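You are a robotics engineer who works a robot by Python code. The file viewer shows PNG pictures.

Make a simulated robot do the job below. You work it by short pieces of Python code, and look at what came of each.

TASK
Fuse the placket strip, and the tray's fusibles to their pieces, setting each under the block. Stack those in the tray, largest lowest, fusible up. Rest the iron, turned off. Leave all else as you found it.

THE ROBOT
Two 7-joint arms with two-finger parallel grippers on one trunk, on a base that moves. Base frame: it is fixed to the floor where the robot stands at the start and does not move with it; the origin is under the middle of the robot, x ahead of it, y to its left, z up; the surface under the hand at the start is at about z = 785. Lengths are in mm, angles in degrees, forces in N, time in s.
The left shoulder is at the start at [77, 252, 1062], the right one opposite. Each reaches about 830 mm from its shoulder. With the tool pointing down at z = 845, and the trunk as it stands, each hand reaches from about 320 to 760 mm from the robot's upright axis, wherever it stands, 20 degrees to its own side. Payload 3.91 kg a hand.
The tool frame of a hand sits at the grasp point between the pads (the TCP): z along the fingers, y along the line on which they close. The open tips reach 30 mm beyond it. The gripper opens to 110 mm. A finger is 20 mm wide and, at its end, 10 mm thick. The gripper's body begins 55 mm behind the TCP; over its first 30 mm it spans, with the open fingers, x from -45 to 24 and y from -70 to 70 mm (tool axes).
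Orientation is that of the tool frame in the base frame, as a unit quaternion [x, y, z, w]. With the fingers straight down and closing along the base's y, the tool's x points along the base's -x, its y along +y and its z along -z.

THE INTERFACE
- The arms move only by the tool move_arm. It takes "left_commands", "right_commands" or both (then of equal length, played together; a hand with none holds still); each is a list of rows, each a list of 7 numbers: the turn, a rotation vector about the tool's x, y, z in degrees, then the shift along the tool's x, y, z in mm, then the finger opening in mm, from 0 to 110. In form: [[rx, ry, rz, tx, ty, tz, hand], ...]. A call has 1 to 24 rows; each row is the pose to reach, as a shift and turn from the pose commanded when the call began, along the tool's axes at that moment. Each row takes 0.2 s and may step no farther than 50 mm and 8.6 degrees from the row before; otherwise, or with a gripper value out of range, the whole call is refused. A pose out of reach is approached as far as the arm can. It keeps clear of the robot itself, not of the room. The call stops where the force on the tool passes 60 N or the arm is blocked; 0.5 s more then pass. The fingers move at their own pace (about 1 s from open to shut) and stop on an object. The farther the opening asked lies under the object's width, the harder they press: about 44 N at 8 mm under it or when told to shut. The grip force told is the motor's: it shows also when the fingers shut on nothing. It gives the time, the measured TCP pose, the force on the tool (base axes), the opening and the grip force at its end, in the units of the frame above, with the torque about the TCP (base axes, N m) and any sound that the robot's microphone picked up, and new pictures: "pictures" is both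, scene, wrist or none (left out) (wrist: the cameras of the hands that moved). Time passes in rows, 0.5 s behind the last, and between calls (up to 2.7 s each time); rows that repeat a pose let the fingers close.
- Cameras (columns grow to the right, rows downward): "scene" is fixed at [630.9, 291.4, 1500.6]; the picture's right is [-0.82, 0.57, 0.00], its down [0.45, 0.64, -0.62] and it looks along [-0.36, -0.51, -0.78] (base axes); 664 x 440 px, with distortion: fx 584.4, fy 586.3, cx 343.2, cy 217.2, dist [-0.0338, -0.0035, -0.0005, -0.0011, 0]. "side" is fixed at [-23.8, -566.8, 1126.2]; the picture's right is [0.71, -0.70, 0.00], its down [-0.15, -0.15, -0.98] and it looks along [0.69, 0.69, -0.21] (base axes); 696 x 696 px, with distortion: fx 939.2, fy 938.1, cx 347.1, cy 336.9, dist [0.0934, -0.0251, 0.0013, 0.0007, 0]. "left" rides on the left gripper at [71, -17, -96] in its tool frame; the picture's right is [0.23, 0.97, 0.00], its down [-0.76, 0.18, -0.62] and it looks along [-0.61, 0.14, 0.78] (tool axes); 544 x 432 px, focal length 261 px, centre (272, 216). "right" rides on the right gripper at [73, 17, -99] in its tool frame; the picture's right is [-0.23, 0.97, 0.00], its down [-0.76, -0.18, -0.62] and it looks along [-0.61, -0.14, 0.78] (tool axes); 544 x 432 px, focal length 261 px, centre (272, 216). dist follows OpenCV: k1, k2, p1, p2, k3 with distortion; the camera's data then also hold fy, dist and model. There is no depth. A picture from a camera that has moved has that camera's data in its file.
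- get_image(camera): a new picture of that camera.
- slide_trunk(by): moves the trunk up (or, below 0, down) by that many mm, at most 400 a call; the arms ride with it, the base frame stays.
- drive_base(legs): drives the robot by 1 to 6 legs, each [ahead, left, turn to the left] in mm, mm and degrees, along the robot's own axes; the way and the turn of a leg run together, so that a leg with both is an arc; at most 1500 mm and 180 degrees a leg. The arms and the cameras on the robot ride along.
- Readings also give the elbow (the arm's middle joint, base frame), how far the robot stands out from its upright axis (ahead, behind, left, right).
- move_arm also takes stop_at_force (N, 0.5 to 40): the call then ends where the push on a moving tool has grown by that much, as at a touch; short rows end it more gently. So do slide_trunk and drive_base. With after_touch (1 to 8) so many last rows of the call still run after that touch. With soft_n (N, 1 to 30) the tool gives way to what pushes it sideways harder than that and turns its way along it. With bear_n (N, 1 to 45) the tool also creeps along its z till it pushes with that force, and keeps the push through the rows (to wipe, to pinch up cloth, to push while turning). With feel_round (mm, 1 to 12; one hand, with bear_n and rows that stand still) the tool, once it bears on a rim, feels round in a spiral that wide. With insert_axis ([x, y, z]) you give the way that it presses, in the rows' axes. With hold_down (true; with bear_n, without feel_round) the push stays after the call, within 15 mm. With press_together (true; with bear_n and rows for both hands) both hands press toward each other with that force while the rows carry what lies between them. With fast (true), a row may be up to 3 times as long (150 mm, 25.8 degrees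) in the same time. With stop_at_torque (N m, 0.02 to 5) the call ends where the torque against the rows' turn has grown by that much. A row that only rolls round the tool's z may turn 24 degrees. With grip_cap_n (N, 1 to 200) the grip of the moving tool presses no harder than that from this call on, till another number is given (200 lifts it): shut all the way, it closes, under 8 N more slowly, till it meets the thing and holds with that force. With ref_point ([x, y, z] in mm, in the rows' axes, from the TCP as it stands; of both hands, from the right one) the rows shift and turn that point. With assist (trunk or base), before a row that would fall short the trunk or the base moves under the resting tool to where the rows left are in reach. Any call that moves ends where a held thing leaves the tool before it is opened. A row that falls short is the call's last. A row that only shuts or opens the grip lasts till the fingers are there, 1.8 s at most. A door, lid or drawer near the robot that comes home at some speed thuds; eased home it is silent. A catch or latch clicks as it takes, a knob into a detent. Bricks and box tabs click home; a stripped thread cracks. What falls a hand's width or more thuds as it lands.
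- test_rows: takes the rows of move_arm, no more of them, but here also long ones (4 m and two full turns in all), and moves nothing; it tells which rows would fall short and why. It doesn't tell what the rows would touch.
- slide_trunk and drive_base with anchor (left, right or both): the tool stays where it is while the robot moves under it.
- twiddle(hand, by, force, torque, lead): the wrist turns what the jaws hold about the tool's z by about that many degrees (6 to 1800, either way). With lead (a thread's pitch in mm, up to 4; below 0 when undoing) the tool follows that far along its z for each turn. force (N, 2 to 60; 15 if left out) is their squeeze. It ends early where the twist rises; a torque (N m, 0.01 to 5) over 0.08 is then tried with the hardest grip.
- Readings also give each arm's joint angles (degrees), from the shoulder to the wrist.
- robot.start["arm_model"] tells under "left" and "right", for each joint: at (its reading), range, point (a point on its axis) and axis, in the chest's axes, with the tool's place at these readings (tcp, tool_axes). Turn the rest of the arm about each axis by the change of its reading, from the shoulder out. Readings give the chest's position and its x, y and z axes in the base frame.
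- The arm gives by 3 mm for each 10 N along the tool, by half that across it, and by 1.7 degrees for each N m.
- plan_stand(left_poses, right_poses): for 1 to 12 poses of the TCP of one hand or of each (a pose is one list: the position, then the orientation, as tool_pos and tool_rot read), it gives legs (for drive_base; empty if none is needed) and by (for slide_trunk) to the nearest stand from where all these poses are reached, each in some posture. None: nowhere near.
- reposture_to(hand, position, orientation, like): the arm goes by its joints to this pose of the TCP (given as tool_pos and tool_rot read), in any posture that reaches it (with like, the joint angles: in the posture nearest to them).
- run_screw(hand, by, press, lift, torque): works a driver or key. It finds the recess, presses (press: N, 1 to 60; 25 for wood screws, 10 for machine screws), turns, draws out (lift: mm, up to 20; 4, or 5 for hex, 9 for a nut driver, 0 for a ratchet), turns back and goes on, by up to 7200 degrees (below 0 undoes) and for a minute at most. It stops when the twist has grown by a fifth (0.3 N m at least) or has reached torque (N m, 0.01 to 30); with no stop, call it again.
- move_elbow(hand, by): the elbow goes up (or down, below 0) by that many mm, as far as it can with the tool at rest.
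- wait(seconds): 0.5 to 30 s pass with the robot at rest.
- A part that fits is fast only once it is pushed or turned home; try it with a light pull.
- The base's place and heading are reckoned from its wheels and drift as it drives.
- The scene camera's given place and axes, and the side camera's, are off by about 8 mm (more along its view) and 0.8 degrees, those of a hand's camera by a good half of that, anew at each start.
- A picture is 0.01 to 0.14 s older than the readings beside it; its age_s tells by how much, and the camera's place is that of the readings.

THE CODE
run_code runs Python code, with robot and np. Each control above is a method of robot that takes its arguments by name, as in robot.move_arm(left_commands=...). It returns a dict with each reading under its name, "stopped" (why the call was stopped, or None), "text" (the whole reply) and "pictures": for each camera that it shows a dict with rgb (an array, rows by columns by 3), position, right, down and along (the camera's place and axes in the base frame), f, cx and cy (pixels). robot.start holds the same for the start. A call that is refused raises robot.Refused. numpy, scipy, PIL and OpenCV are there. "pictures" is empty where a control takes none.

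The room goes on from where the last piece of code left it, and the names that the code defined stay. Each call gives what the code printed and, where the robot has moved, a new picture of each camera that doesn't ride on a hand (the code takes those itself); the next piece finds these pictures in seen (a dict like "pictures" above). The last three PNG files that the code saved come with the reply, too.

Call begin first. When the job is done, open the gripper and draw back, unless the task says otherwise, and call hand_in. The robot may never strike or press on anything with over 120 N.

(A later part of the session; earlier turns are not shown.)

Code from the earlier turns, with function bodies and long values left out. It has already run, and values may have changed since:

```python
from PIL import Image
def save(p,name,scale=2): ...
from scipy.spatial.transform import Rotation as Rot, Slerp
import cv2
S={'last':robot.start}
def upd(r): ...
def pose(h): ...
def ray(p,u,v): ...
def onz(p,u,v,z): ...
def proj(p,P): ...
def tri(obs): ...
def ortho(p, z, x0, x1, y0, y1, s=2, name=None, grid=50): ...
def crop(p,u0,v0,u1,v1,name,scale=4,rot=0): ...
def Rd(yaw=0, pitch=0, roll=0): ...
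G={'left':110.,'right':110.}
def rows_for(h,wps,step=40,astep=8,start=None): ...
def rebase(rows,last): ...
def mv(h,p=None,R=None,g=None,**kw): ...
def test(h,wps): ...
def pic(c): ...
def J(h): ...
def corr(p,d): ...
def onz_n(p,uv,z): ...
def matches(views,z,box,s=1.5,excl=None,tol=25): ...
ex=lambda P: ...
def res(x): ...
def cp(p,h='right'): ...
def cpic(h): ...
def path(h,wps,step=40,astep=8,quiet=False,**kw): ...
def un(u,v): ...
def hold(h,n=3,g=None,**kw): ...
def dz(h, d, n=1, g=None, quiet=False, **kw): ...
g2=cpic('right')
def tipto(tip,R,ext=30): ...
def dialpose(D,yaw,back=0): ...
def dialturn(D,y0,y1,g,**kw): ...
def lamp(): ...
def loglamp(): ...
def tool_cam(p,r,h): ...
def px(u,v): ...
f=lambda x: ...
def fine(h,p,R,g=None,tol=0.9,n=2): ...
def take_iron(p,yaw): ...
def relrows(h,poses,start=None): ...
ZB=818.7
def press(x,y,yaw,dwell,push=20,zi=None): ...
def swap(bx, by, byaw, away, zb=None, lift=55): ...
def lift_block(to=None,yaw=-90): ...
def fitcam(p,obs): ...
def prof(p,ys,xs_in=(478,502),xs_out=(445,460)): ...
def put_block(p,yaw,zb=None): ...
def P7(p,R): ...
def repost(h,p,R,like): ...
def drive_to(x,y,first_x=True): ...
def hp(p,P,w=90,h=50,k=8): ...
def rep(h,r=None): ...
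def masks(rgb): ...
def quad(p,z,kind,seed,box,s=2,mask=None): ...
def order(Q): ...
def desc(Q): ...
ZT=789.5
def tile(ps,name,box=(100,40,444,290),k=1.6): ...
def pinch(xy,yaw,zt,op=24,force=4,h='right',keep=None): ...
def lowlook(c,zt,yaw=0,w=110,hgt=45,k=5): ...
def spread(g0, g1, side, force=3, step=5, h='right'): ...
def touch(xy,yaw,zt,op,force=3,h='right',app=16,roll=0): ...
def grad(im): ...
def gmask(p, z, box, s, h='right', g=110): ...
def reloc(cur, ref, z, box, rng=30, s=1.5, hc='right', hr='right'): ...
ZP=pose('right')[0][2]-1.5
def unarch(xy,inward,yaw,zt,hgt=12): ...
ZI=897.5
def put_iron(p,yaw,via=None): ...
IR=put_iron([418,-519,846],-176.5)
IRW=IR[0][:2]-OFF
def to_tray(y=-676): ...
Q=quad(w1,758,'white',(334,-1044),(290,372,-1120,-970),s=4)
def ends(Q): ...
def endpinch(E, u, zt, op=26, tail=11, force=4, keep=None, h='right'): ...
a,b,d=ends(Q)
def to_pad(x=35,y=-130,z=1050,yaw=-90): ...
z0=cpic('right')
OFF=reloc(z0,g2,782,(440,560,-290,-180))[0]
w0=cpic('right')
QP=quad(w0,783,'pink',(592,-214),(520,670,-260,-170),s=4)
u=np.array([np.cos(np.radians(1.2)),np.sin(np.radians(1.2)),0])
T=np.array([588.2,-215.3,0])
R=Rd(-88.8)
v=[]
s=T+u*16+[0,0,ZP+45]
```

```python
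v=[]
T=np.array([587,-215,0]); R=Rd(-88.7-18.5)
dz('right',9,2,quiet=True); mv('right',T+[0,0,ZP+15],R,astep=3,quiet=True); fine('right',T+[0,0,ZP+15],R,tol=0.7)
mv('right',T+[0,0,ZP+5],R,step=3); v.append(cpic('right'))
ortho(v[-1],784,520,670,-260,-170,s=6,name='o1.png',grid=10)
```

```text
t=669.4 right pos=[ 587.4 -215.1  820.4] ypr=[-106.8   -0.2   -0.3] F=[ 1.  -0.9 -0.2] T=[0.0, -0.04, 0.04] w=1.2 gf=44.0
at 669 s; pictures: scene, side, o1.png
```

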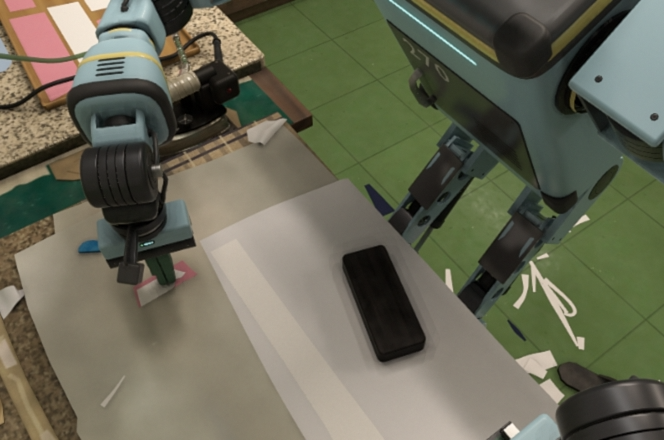

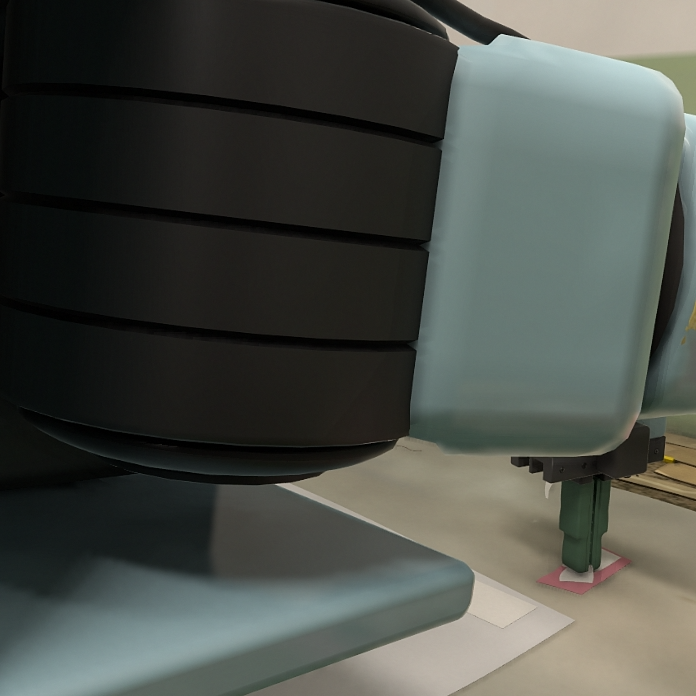

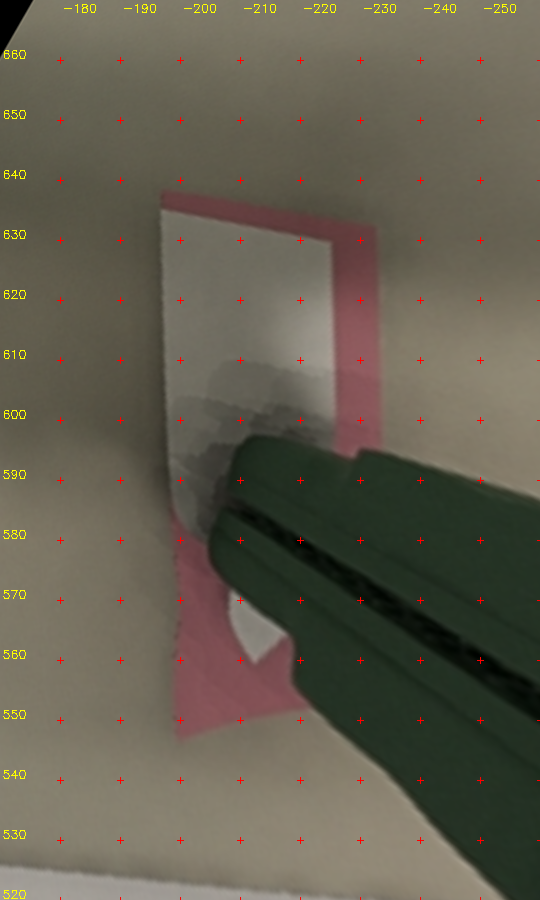

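```python
v=[]
T=np.array([587.4,-218.6,0]); R=Rd(-107,0,-1.0); T[:2]-=R.apply([0,0,30])[:2]
dz('right',9,2,quiet=True); mv('right',T+[0,0,ZP+15],R,quiet=True); fine('right',T+[0,0,ZP+15],R,tol=0.7)
mv('right',T+[0,0,ZP+3],R,step=3); v.append(cpic('right'))
hold('right',3,0,bear_n=3); v.append(cpic('right'))
spread(1.2,14,-1,3,step=4); v.append(cpic('right'))
spread(14,26,-1,3,step=4); v.append(cpic('right'))
dz('right',25,4,quiet=True); v.append(cpic('right'))
mv('right',[592,-240,ZP+45],Rd(-90,0),100,quiet=True); w0=cpic('right'); v.append(w0)
tile(v,'c1.png',box=(160,30,400,220),k=2.0)
ortho(w0,784,520,670,-260,-170,s=6,name='o1.png',grid=10)
Image.fromarray(lowlook((595,-214),ZP,-90)).save('c2.png')
```

```text
t=673.1 right pos=[ 588.8 -218.   820. ] ypr=[-106.6   -0.    -0.8] F=[ 0.5 -1.   0.4] T=[0.01, 0.02, 0.02] w=1.2 gf=44.0
t=673.9 right pos=[ 589.3 -219.8  815.5] ypr=[-106.6    0.    -0.7] F=[-1.5 -0.4  3.4] T=[0.0, 0.01, 0.03] w=1.2 gf=44.5
t=675.1 right pos=[ 583.2 -217.5  816.6] ypr=[-106.7   -0.3   -0.9] F=[ 0.4 -0.1  2.5] T=[-0.03, -0.05, 0.0] w=14.3 gf=0.4
t=676.1 right pos=[ 577.3 -215.4  817. ] ypr=[-106.7    0.    -0.7] F=[0.4 0.1 3.4] T=[-0.04, -0.11, -0.01] w=26.2 gf=0.3
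at 682 s; pictures: scene, side, c1.png, o1.png, c2.png
```

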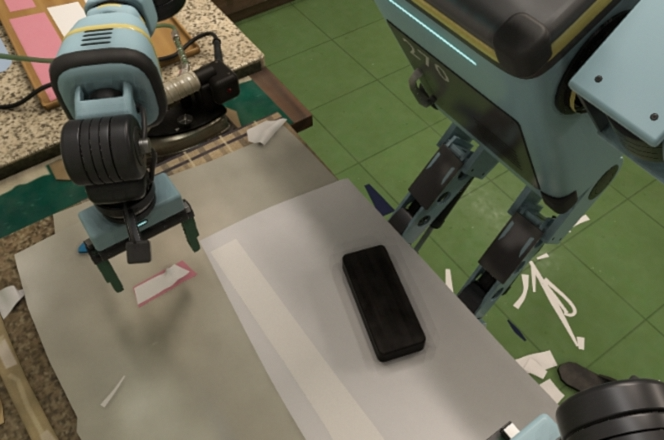

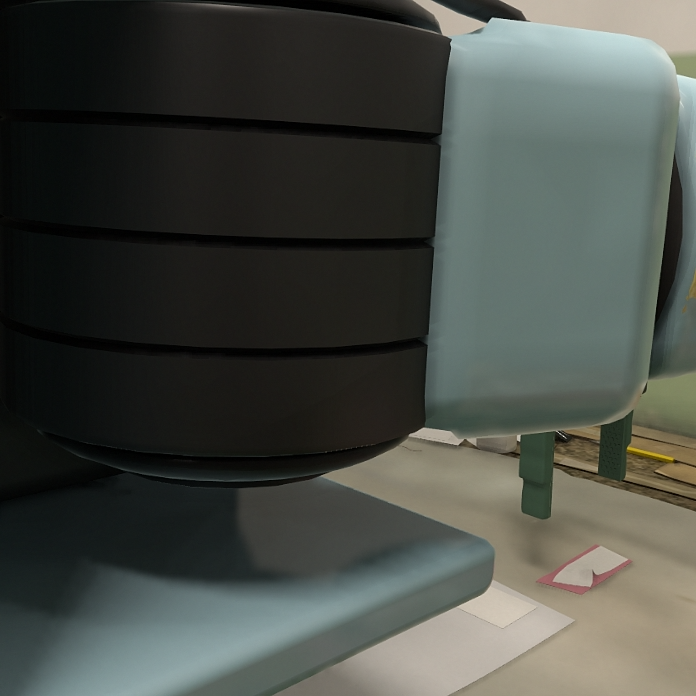

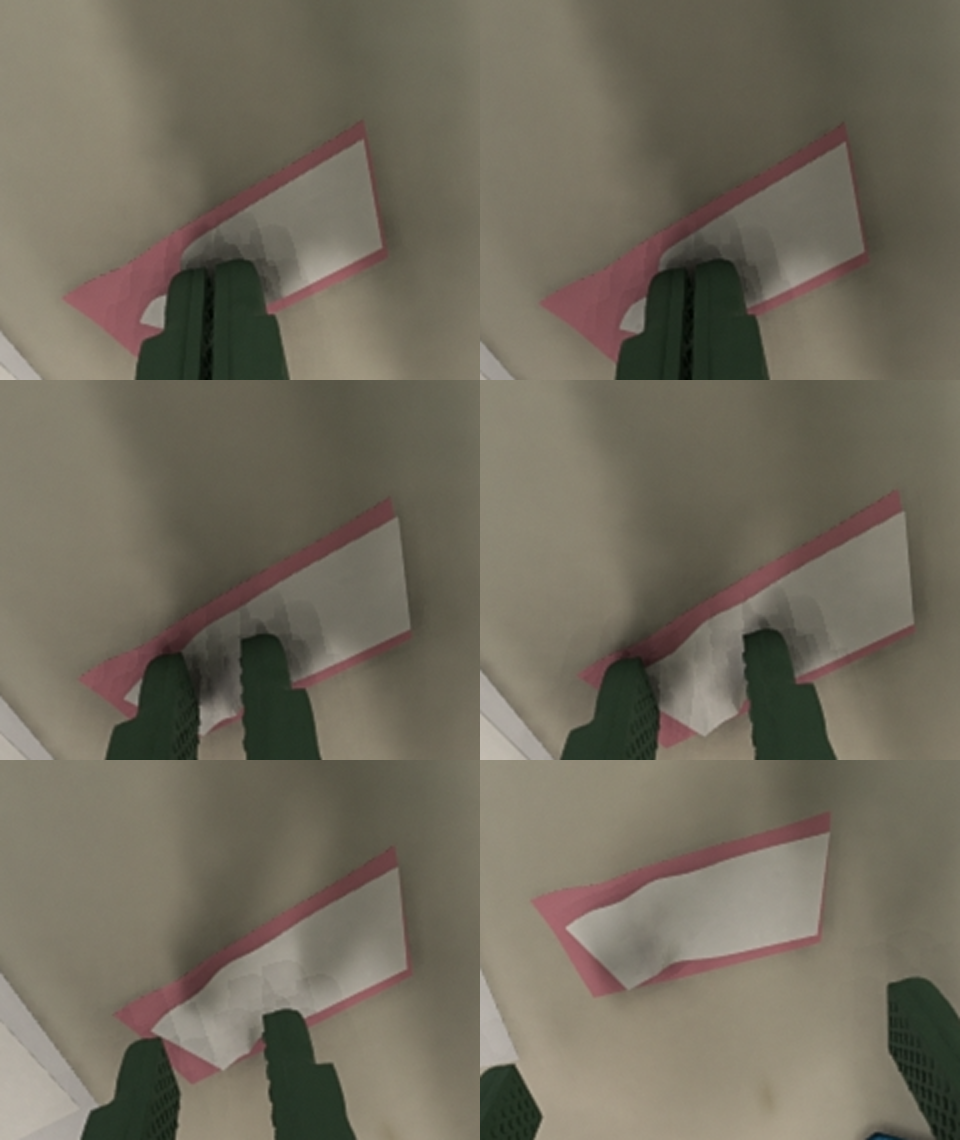

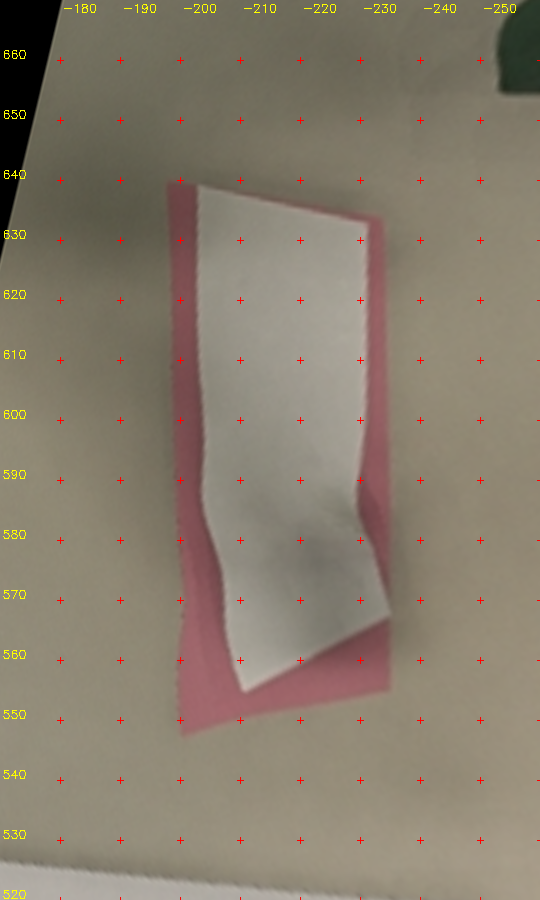

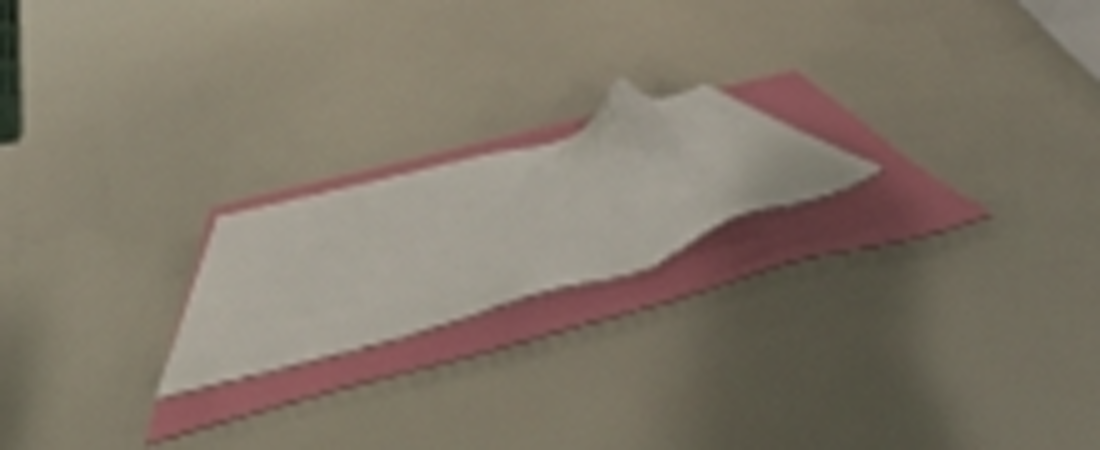

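```python
v=[]
touch((592,-222),-90,ZP+2,20,3,roll=0); v.append(cpic('right'))
spread(20,32,-1,3,step=4); v.append(cpic('right'))
dz('right',25,4,quiet=True)
mv('right',[592,-240,ZP+45],Rd(-90,0),100,quiet=True); w0=cpic('right')
tile(v,'c1.png',box=(160,30,400,220),k=2.0)
ortho(w0,784,520,670,-260,-170,s=6,name='o1.png',grid=10)
Image.fromarray(lowlook((595,-214),ZP,-90)).save('c2.png')
```

```text
t=686.8 right pos=[ 593.4 -221.4  816.9] ypr=[-90.2  -0.2   0.2] F=[ 0.6 -0.4  1.7] T=[-0.02, 0.01, 0.0] w=19.8 gf=0.1
t=687.9 right pos=[ 588.3 -222.5  816.5] ypr=[-90.2  -0.2   0.2] F=[0.  0.8 3.1] T=[-0.01, 0.04, 0.0] w=32.3 gf=0.0
at 694 s; pictures: scene, side, c1.png, o1.png, c2.png
```

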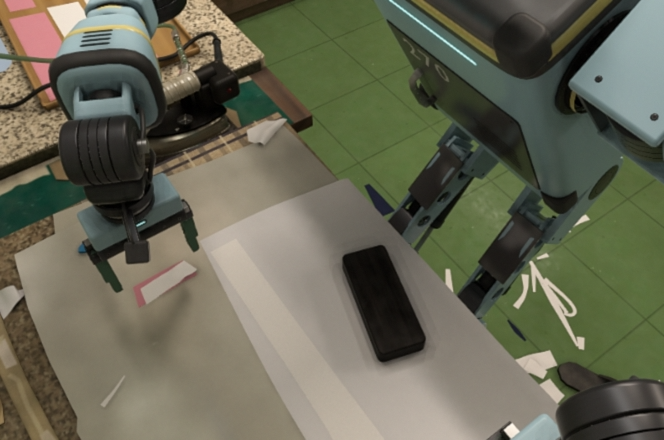

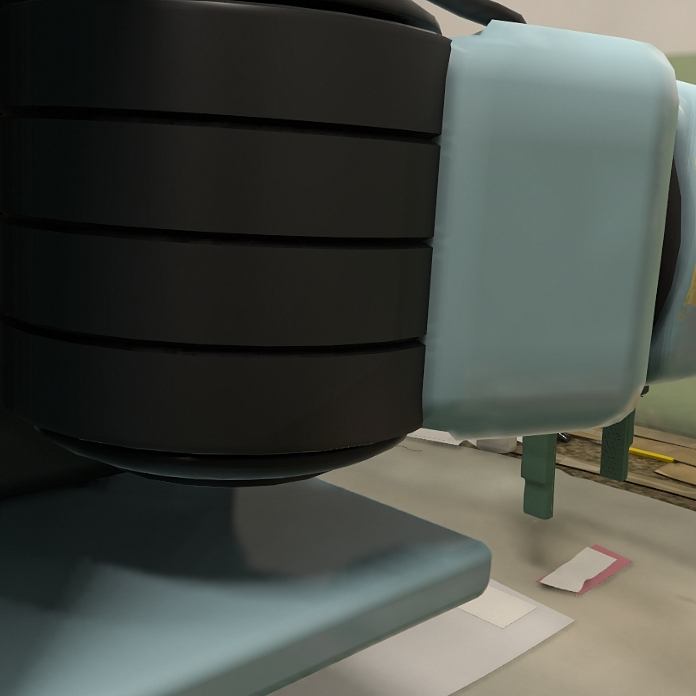

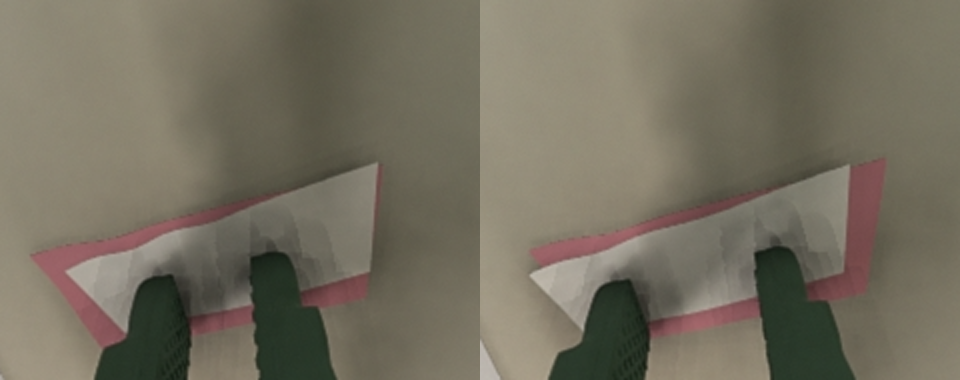

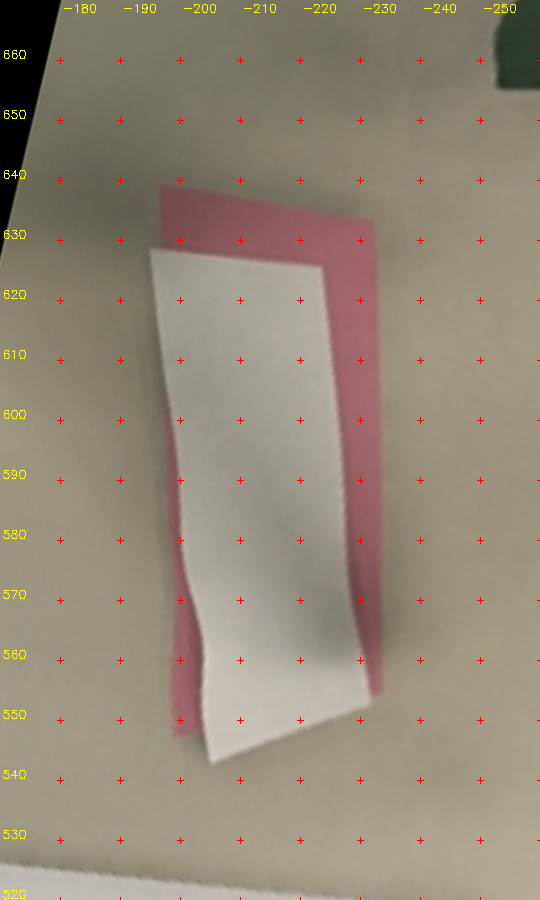

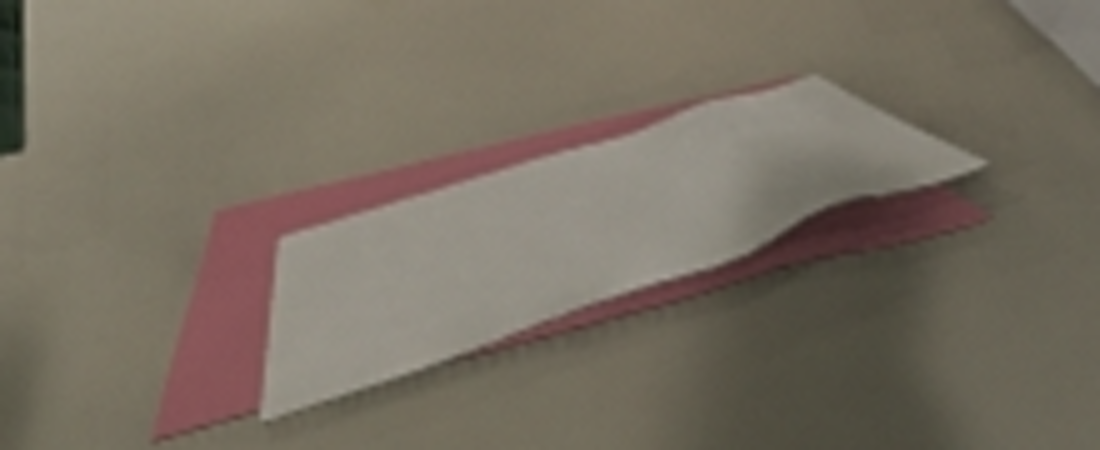

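```python
def slide(c,ang,d,dang,zt,op=40,force=2.5,h='right',n=None):
    # two fingertips on the line through c at direction ang; move by d and turn by dang
    touch(c,ang-90,zt,op,force,h=h,app=12)
    p0,Ra=pose(h); n=n or max(3,int(np.ceil(max(np.hypot(*d)/2.5,abs(dang)/1.5))))
    rows=[]
    for i in range(1,n+1):
        t=Ra.inv().apply([d[0]*i/n,d[1]*i/n,0]); rows.append([0,0,float(-dang*i/n),float(t[0]),float(t[1]),0,float(op)])
    rows.append(rows[-1])
    upd(robot.move_arm(**{h+'_commands':rows},bear_n=force)); rep(h)
    dz(h,4,2,quiet=True); dz(h,20,2,quiet=True)
def equad(p,z,Q0,rng=3.5,s=6,chan=None,sign=1,frac=(0.08,0.92)):
    # refine a quadrilateral (counter-clockwise) by edge search; sign=+1: brighter inside
    Q=np.array(Q0,float); g=p['rgb'].astype(np.float32); g=g[...,1] if chan is None else chan(g)
    for it in range(2):
        lines=[];info=[]
        for i in range(4):
            a,b=Q[i],Q[(i+1)%4]; L=np.linalg.norm(b-a); t=(b-a)/L; n=np.array([t[1],-t[0]])
            us=np.arange(frac[0]*L,frac[1]*L,1.0); ws=np.arange(-rng,rng+1e-6,1/s)
            P=a+us[:,None,None]*t+ws[None,:,None]*n
            uv=proj(p,np.concatenate([P.reshape(-1,2),np.full((P.size//2,1),z)],1)).astype(np.float32)
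            im=cv2.remap(g,uv[:,0].reshape(P.shape[:2]),uv[:,1].reshape(P.shape[:2]),cv2.INTER_LINEAR)
            gr=-sign*cv2.Sobel(cv2.GaussianBlur(im,(0,0),2.0),cv2.CV_32F,1,0)
            k=gr.argmax(1); st=gr.max(1); ok=(st>0.35*np.median(st))&(k>0)&(k<len(ws)-1)
            pts=(a+us[:,None]*t+ws[k][:,None]*n)[ok]
            vx,vy,x,y=cv2.fitLine(pts.astype(np.float32),cv2.DIST_HUBER,0.5,0.01,0.01).ravel(); lines.append((np.array([x,y]),np.array([vx,vy])))
        Q=np.array([lines[i-1][0]+np.linalg.solve(np.array([lines[i-1][1],-lines[i][1]]).T,lines[i][0]-lines[i-1][0])[0]*lines[i-1][1] for i in range(4)],float)
    return Q
PINK=lambda g:g[...,0]-g[...,1]
def moved(Q,d,dang,c=None):
    c=Q.mean(0) if c is None else np.array(c); a=np.radians(dang); M=np.array([[np.cos(a),-np.sin(a)],[np.sin(a),np.cos(a)]]); return (Q-c)@M.T+c+np.array(d)
def err(QF,QP):
    f,p=desc(QF),desc(QP); da=(p['ang']-f['ang']+180)%360-180; print('fusible',f,'\npiece  ',p,'\n need',QP.mean(0)-QF.mean(0),round(da,2)); return QP.mean(0)-QF.mean(0),da
QF=equad(w0,784,[(628.7,-195),(543,-205),(552.7,-232),(625.5,-223.7)],rng=2.5); d,da=err(QF,QP)
slide(QF.mean(0),6.6,d,da,ZP+2)
mv('right',[592,-240,ZP+45],Rd(-90,0),100,quiet=True); w0=cpic('right')
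ortho(w0,784,520,670,-260,-170,s=6,name='o1.png',grid=10)
QF=equad(w0,784,moved(QF,d,da)); QP=equad(w0,784,QP,chan=PINK,rng=2.5); d,da=err(QF,QP)
```

```text
fusible {'c': array([ 587.4, -213.6]), 'ang': -173.91, 'L': 86.3, 'l': 73.4, 'W': 27.3} 
piece   {'c': array([ 593.2, -215.2], dtype=float32), 'ang': -178.79, 'L': 90.8, 'l': 77.9, 'W': 34.8} 
 need [ 5.8 -1.6] -4.88
t=699.3 right pos=[ 587.9 -214.   816.7] ypr=[-83.4   0.1  -0.2] F=[-0.4 -0.4  1.3] T=[0.02, -0.05, -0.02] w=40.2 gf=0.0
t=700.4 right pos=[ 593.5 -215.3  816.4] ypr=[-88.2  -0.2  -0.2] F=[-1.1  0.   3. ] T=[0.02, 0.02, 0.03] w=40.2 gf=0.0
fusible {'c': array([ 593.7, -216.3]), 'ang': -178.59, 'L': 86.3, 'l': 73.8, 'W': 27.4} 
piece   {'c': array([ 594.4, -216.2]), 'ang': -178.84, 'L': 92.8, 'l': 78.6, 'W': 35.5} 
 need [0.7 0.1] -0.25
at 703 s; pictures: scene, side, o1.png
```

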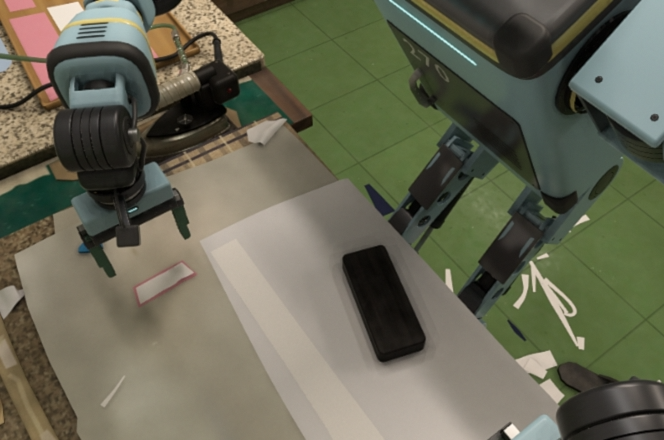

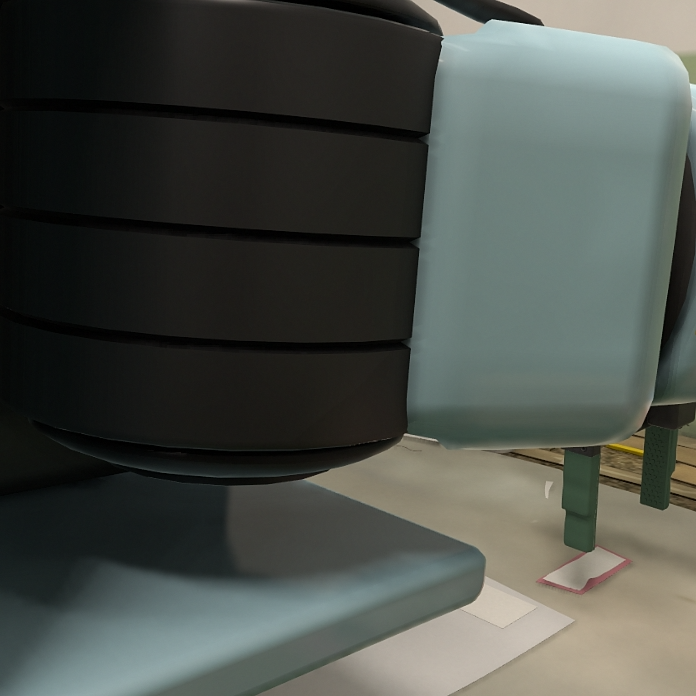

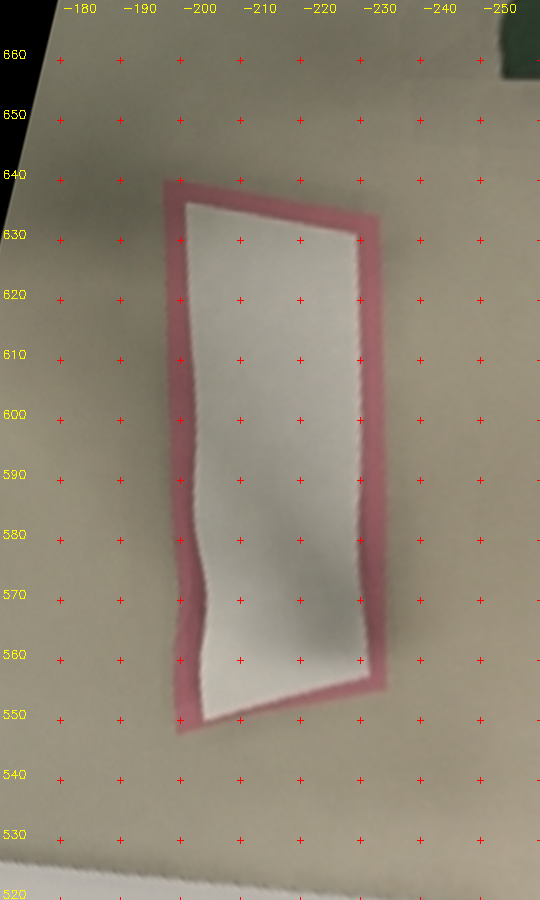

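```python
pre4=w0
def take_block():
    c=np.array([358,-7.5])+OFF
    mv('left',[c[0],c[1]+20,930],Rd(-106,-5),100,quiet=True); k=cpic('left')
    Qb=quad(k,811,None,c,(c[0]-80,c[0]+80,c[1]-120,c[1]+120),mask=lambda im:(im.astype(int).sum(2)<150)&(im.astype(int).sum(2)>3)&(im[...,1].astype(int)-im[...,0]<5))
    db=desc(Qb); print('block',db); cc=Qb.mean(0); ang=db['ang']%180
    if np.linalg.norm(cc-c)>10 or abs(ang-74)>6: print('block unsure'); return False
    R=Rd(ang-180)
    mv('left',[cc[0],cc[1],860],R,92,quiet=True); fine('left',np.array([cc[0],cc[1],860]),R)
    r=mv('left',[cc[0],cc[1],819],R,92,step=10,stop_at_force=4,quiet=True)
    if r['bad']: return False
    hold('left',2,0); S['zb']=pose('left')[0][2]; dz('left',50,3); return True
mv('right',[450,-450,980],Rd(-130),58,quiet=True)
take_block()
test('left',[([560,70,870],Rd(0)),([640,-216,840],Rd(0)),([640,-216,820],Rd(0))])
test('right',[([419,-517,1000],Rd(-176.5)),([676,-216,1000],Rd(-180)),([676,-216,885],Rd(-180))])
```

```text
block {'c': array([359.7,  -2.2]), 'ang': -107.43, 'L': 162.5, 'l': 161.8, 'W': 64.8}
t=713.4 left pos=[358.9  -2.2 819.2] ypr=[-107.5    0.2    0. ] F=[-0.7 -1.3  0.4] T=[0.01, -0.06, 0.04] w=65.3 gf=43.9
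t=714.4 left pos=[357.6  -2.  869.8] ypr=[-107.5    0.2    0. ] F=[-0.3  0.3 -4.2] T=[0.01, 0.01, -0.01] w=65.3 gf=43.7
every row is in reach
every row is in reach
at 714 s; pictures: scene, side
```

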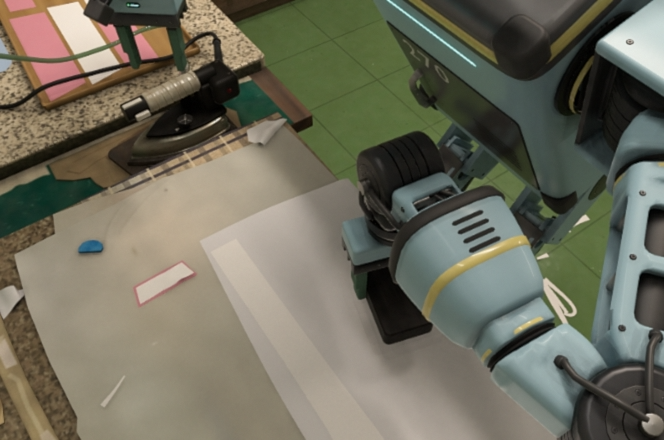

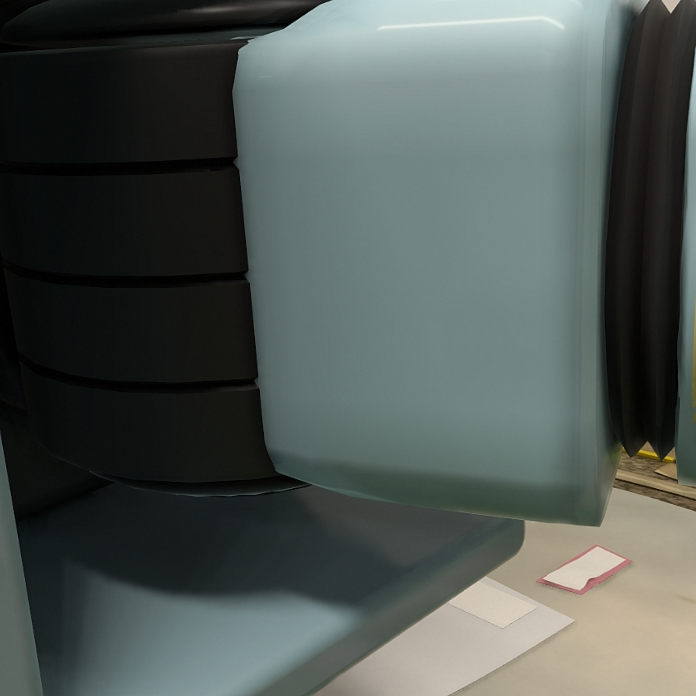

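```python
path('left',[([430,60,890],Rd(-60)),([590,70,870],Rd(0))],quiet=True); fine('left',np.array([590,70,870]),Rd(0))
def iron_spot(): return np.array(list(IRW+OFF)+[847.5])
mv('right',iron_spot()+[0,0,110],Rd(-176.5),58,quiet=True); print(loglamp())
assert take_iron(iron_spot(),-176.5)
path('right',[(iron_spot()+[0,0,150],),([676,-216,990],Rd(-180)),([676,-216,930],)],step=25,astep=5,quiet=True)
press(676,-216,-180,12,push=20)
ok=swap(622,-216,0,[-190,-270],zb=819.5,lift=90)
upd(robot.wait(seconds=15))
lift_block([590,70,870],0)
IR=put_iron(iron_spot()-[0,0,1.5],-176.5,via=[]); IRW=IR[0][:2]-OFF
mv('right',[560,-280,950],Rd(-90),100,quiet=True)
mv('right',[592,-240,ZP+45],Rd(-90,0),100,quiet=True); w0=cpic('right'); post4a=w0
Image.fromarray(np.hstack([ortho(p,784,520,670,-260,-170,s=6,grid=0) for p in (pre4,w0)])).save('o1.png')
Image.fromarray(lowlook((595,-214),ZP,-90)).save('c2.png')
```

```text
(720.5, (31, 124))
t=725.0 right pos=[ 421.3 -517.5  847.7] ypr=[-176.9   -0.3    0.1] F=[-0.2 -0.3 -0.7] T=[0.01, 0.02, -0.03] w=58.3 gf=0.0
t=726.0 right pos=[ 422.3 -518.6  847.4] ypr=[-176.8   -0.1    0.5] F=[-0.1 -2.6  0.7] T=[-0.15, 0.08, 0.03] w=31.0 gf=43.7
t=729.0 right pos=[ 421.6 -518.5  948.8] ypr=[-176.4   -0.1    0.1] F=[  0.6   0.7 -21. ] T=[0.05, -0.25, 0.21] w=31.0 gf=44.6
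t=739.0 right pos=[ 677.1 -214.6  896.5] ypr=[-179.9   -0.5   -0.3] F=[ 3.2 -2.8 17.1] T=[0.02, 0.21, -0.01] w=31.0 gf=44.1
t=748.8 right pos=[ 677.2 -214.5  896.5] ypr=[-179.9   -0.5   -0.3] F=[ 1.9 -2.2 16.3] T=[0.04, 0.2, 0.01] w=31.0 gf=44.2
Traceback (most recent call last):
  File "code86", line 8, in <module>
    ok=swap(622,-216,0,[-190,-270],zb=819.5,lift=90)
  File "code40", line 31, in swap
    r=upd(robot.move_arm(left_commands=relrows('left',Ll),right_commands=relrows('right',Rr)))
          ~~~~~~~~~~~~~~^^^^^^^^^^^^^^^^^^^^^^^^^^^^^^^^^^^^^^^^^^^^^^^^^^^^^^^^^^^^^^^^^^^^^
Refused: row 2 steps farther than a row can; nothing moved
at 749 s; pictures: scene, side
```

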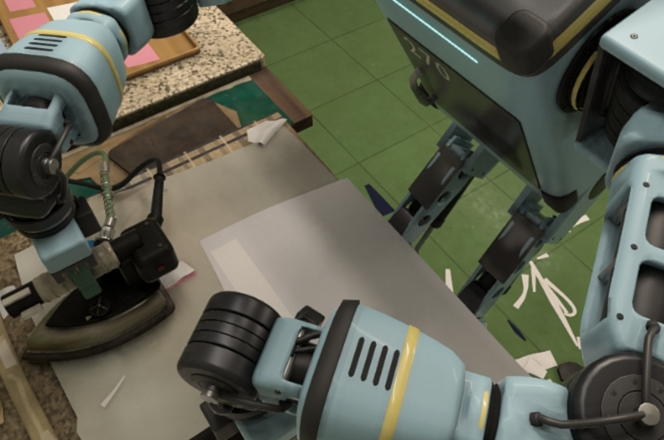

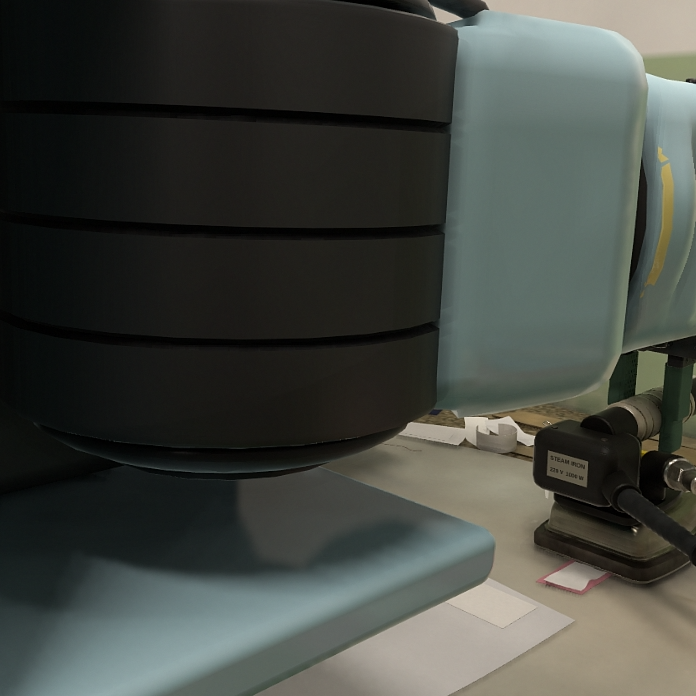

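```python
def swap(bx,by,byaw,away,zb=None,lift=55):
    zb=ZB if zb is None else zb
    pR,RR=pose('right'); pL,RL=pose('left'); away=np.array(list(away)+[0.])
    tgt=np.array([bx,by,zb+22]); Rb=Rd(byaw); dr=(RL.inv()*Rb).as_rotvec()
    rest=away+[0,0,lift-55]
    n=int(np.ceil(max(np.linalg.norm(rest)/42,np.linalg.norm(tgt-pL)/42,np.degrees(np.linalg.norm(dr))/7.5)))
    Rr=[(pR+[0,0,20],RR,0),(pR+[0,0,55],RR,0)]+[(pR+[0,0,55]+rest*(i+1)/n,RR,0) for i in range(n)]
    Ll=[(pL,RL,0)]*2+[(pL+(tgt-pL)*(i+1)/n,RL*Rot.from_rotvec(dr*(i+1)/n),0) for i in range(n)]
    for zz in (22,9,3,-0.5): Ll.append((np.array([bx,by,zb+zz]),Rb,0)); Rr.append(Rr[-1])
    t0=S['last']['time_s']
    try: r=upd(robot.move_arm(left_commands=relrows('left',Ll),right_commands=relrows('right',Rr)))
    except robot.Refused as e:
        print('refused',e); dz('right',60,3); return False
    print('iron off at',t0+0.4); rep('left',r)
    if r['stopped'] or 'out of reach' in r['text']:
        if pose('right')[0][2]<ZI+20: dz('right',60,3)
        return False
    for i in range(4):
        if r['left_wrist_force'][2]>-1.2: break
        r=dz('left',-1.0,1,quiet=True)
    hold('left',1,80); return True
ok=swap(622,-216,0,[-190,-270],zb=819.5,lift=90)
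if ok:
    upd(robot.wait(seconds=15))
    lift_block([590,70,870],0)
    IR=put_iron(iron_spot()-[0,0,1.5],-176.5,via=[]); IRW=IR[0][:2]-OFF
    mv('right',[560,-280,950],Rd(-90),100,quiet=True)
    mv('right',[592,-240,ZP+45],Rd(-90,0),100,quiet=True); w0=cpic('right'); post4a=w0
    Image.fromarray(np.hstack([ortho(p,784,520,670,-260,-170,s=6,grid=0) for p in (pre4,w0)])).save('o1.png')
    Image.fromarray(lowlook((595,-214),ZP,-90)).save('c2.png')
```

```text
iron off at 749.1999999999999
t=752.7 left pos=[ 621.2 -218.7  819.3] ypr=[ 0.  -0.2  0.1] F=[-0.9 -0.5  2.8] T=[0.03, -0.01, -0.01] w=65.3 gf=43.9
t=754.5 left pos=[ 620.5 -218.4  820.6] ypr=[-0.1 -0.5  0.1] F=[0.5 0.3 0.3] T=[-0.02, 0.01, 0.03] w=79.7 gf=0.1
t=770.5 left pos=[ 620.4 -218.4  820.7] ypr=[-0.1 -0.2 -0. ] F=[-0.2 -0.8  0.5] T=[-0.01, 0.0, 0.03] w=65.6 gf=44.5
t=773.4 left pos=[589.6  71.2 870.5] ypr=[-0.2 -0.2 -0.1] F=[-0.6  0.7 -3.7] T=[-0.02, -0.04, 0.0] w=65.6 gf=44.0
t=779.7 right pos=[ 421.1 -517.9  847.3] ypr=[-176.8    0.7    0.1] F=[ 3.  -0.6 -2.9] T=[-0.13, 0.24, 0.16] w=31.4 gf=44.5
t=782.2 right pos=[ 421.6 -518.   847.5] ypr=[-177.     0.2   -0.1] F=[ 0.3 -0.8 -0.5] T=[0.0, 0.0, 0.01] w=58.3 gf=0.1
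at 791 s; pictures: scene, side, o1.png, c2.png
```

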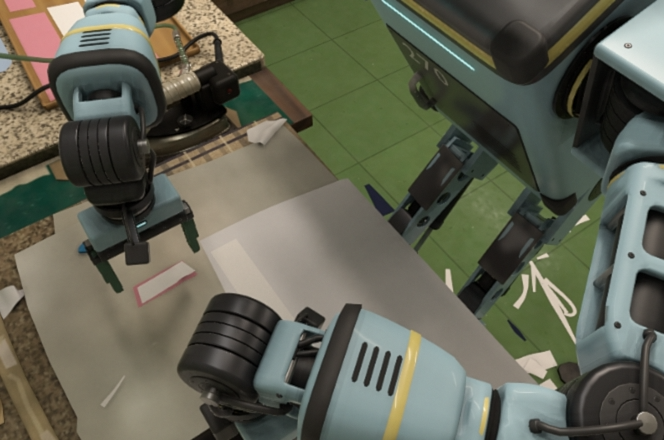

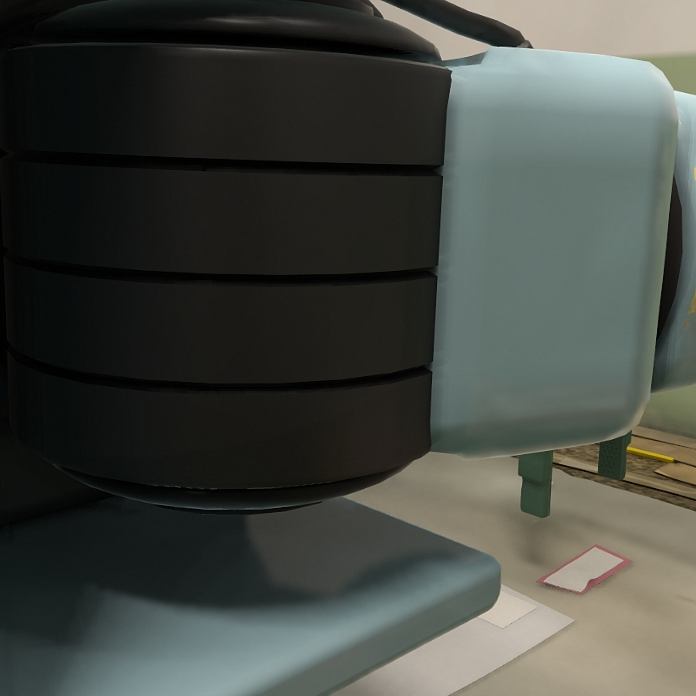

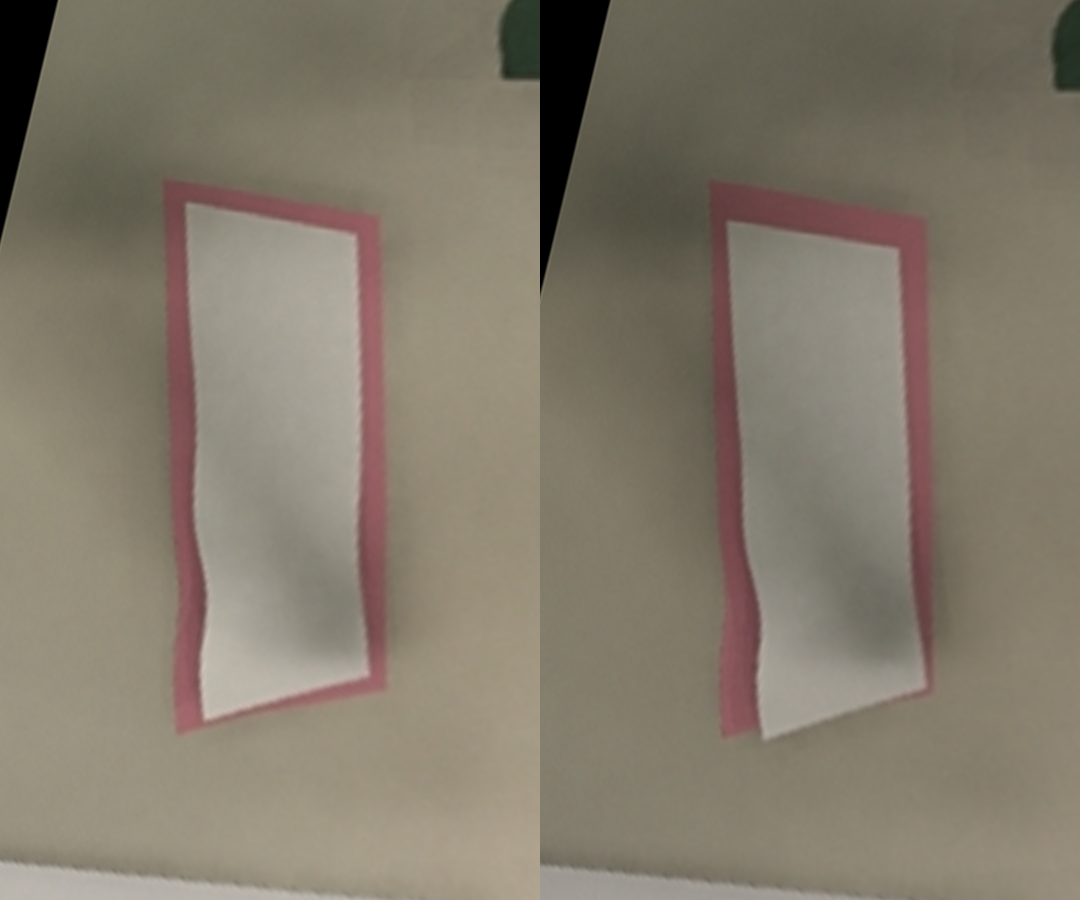

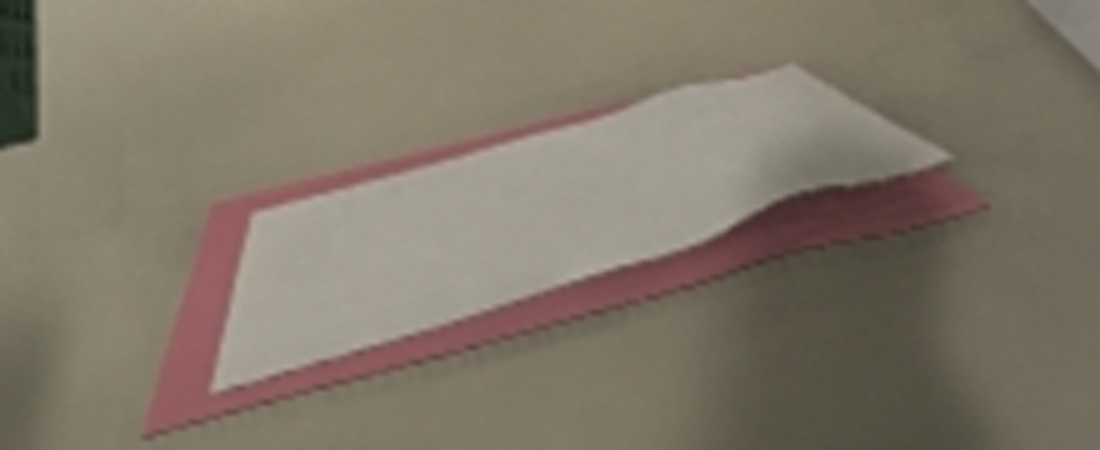

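```python
QP=equad(w0,784,QP,chan=PINK,rng=2.5); QF=equad(w0,784,moved(QF,(-2.5,0),2)); d,da=err(QF,QP)
slide(QF.mean(0),3,d+[0.7,0],da,ZP+2)
mv('right',[592,-240,ZP+45],Rd(-90,0),100,quiet=True); w0=cpic('right')
Image.fromarray(np.hstack([ortho(p,784,520,670,-260,-170,s=6,grid=10) for p in (post4a,w0)])).save('o1.png')
QP=equad(w0,784,QP,chan=PINK,rng=4); QF=equad(w0,784,moved(QF,d,da)); d,da=err(QF,QP)
```

```text
fusible {'c': array([ 591. , -217.6]), 'ang': -176.58, 'L': 87.1, 'l': 73.4, 'W': 27.6} 
piece   {'c': array([ 593.8, -217.3]), 'ang': -178.75, 'L': 92.5, 'l': 80.1, 'W': 35.6} 
 need [2.8 0.3] -2.17
t=794.4 right pos=[ 591.5 -219.5  816.3] ypr=[-86.6  -0.    0. ] F=[-0.7 -0.2  3.1] T=[-0.01, 0.05, 0.01] w=39.4 gf=0.1
t=795.4 right pos=[ 594.3 -217.7  815.9] ypr=[-88.7  -0.1  -0.1] F=[-0.7  0.7  2.8] T=[0.02, -0.03, 0.0] w=39.4 gf=0.1
fusible {'c': array([ 593.7, -215.1]), 'ang': -177.75, 'L': 86.8, 'l': 73.2, 'W': 27.5} 
piece   {'c': array([ 593.2, -215.6]), 'ang': -178.83, 'L': 92.5, 'l': 78.4, 'W': 35.5} 
 need [-0.5 -0.5] -1.08
at 798 s; pictures: scene, side, o1.png
```

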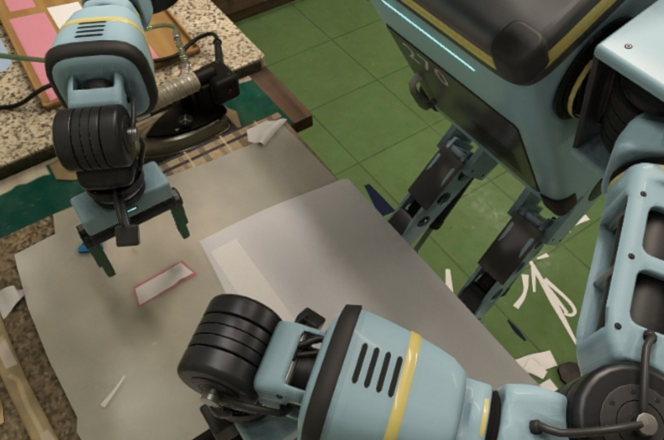

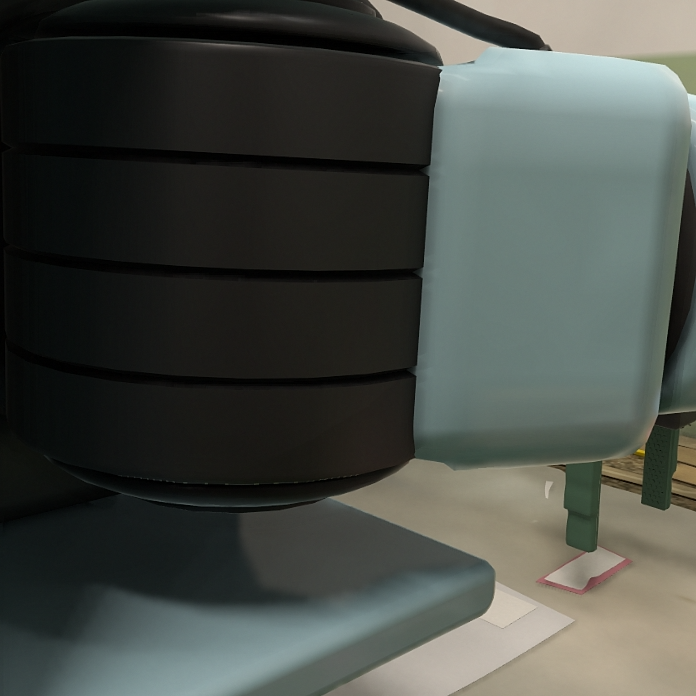

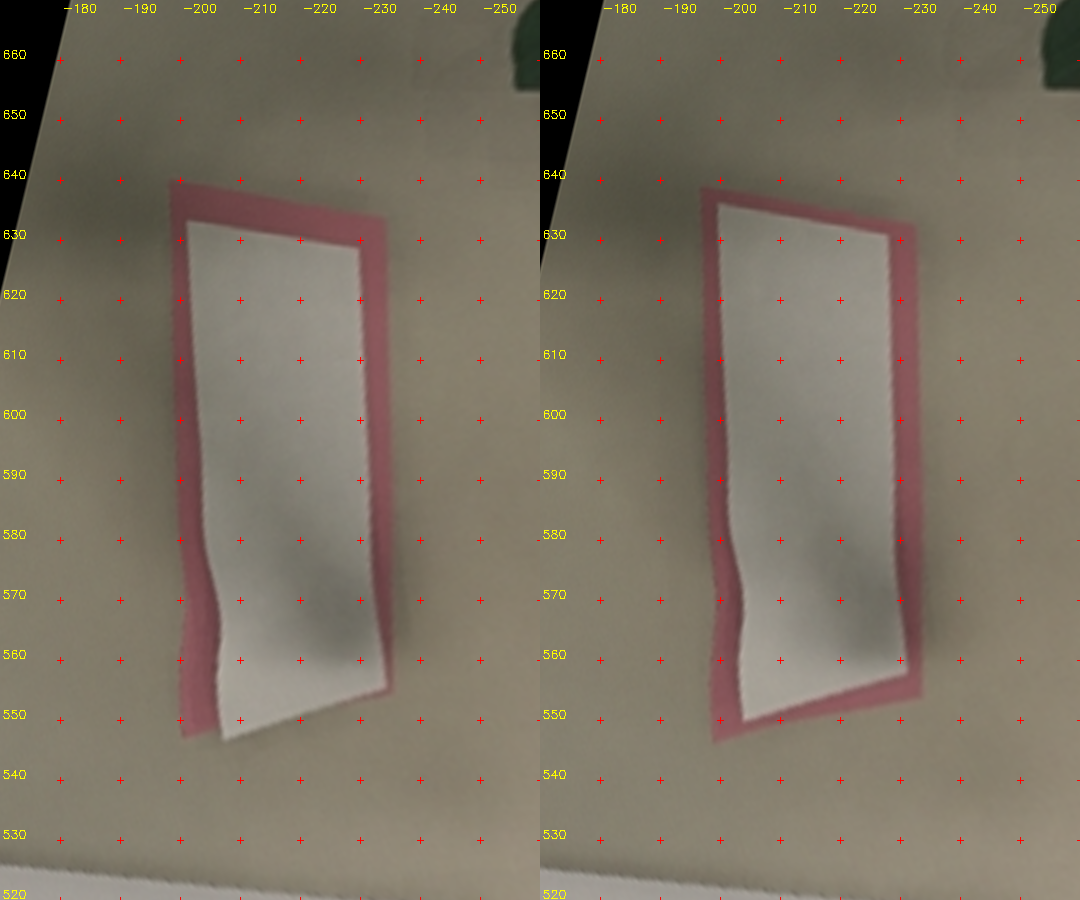

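```python
import os; print(sorted(os.listdir('.'))[-12:])
put_block(np.array([358,-8.6])+OFF,-106)
mv('left',[420,150,980],Rd(-60),quiet=True)
def look_dial():
    c=iron_spot()
    mv('right',[c[0]+5,c[1]+8,950],Rd(-86),60,quiet=True); mv('right',[c[0]+5,c[1]+8,915],Rd(-86),60,quiet=True); p=cpic('right')
    x0,y0=c[0]+4,c[1]+27
    im=ortho(p,799,x0-25,x0+25,y0-25,y0+25,s=14,grid=0)
    g=cv2.GaussianBlur(im.astype(np.float32).mean(2),(0,0),9); w=np.zeros_like(g); w[250:450,250:450]=1
    r,cc=np.unravel_index(np.argmax(g*w),g.shape); D=np.array([x0+25-r/14,y0+25-cc/14,799.2])
    cv2.circle(im,(int(cc),int(r)),183,(255,0,0),1); Image.fromarray(im).save('d1.png'); print('dial',D); return D
Dd=look_dial()
```

```text
['c1.png', 'c2.png', 'c3.png', 'l.png', 'l1.png', 'now.json', 'o1.png', 'o2.png', 'o3.png', 'pics', 'printed.txt', 'r.png']
t=804.4 left pos=[359.8  -4.1 820.2] ypr=[-105.9    0.1    0.2] F=[0.7 0.9 2.3] T=[-0.13, 0.16, 0.0] w=65.6 gf=43.6
t=805.6 left pos=[359.8  -4.  820.4] ypr=[-105.8   -0.1    0.2] F=[0.5 0.2 0.3] T=[0.04, -0.01, 0.0] w=91.5 gf=0.0
dial [ 423.5 -491.5  799.2]
at 811 s; pictures: scene, side, d1.png
```

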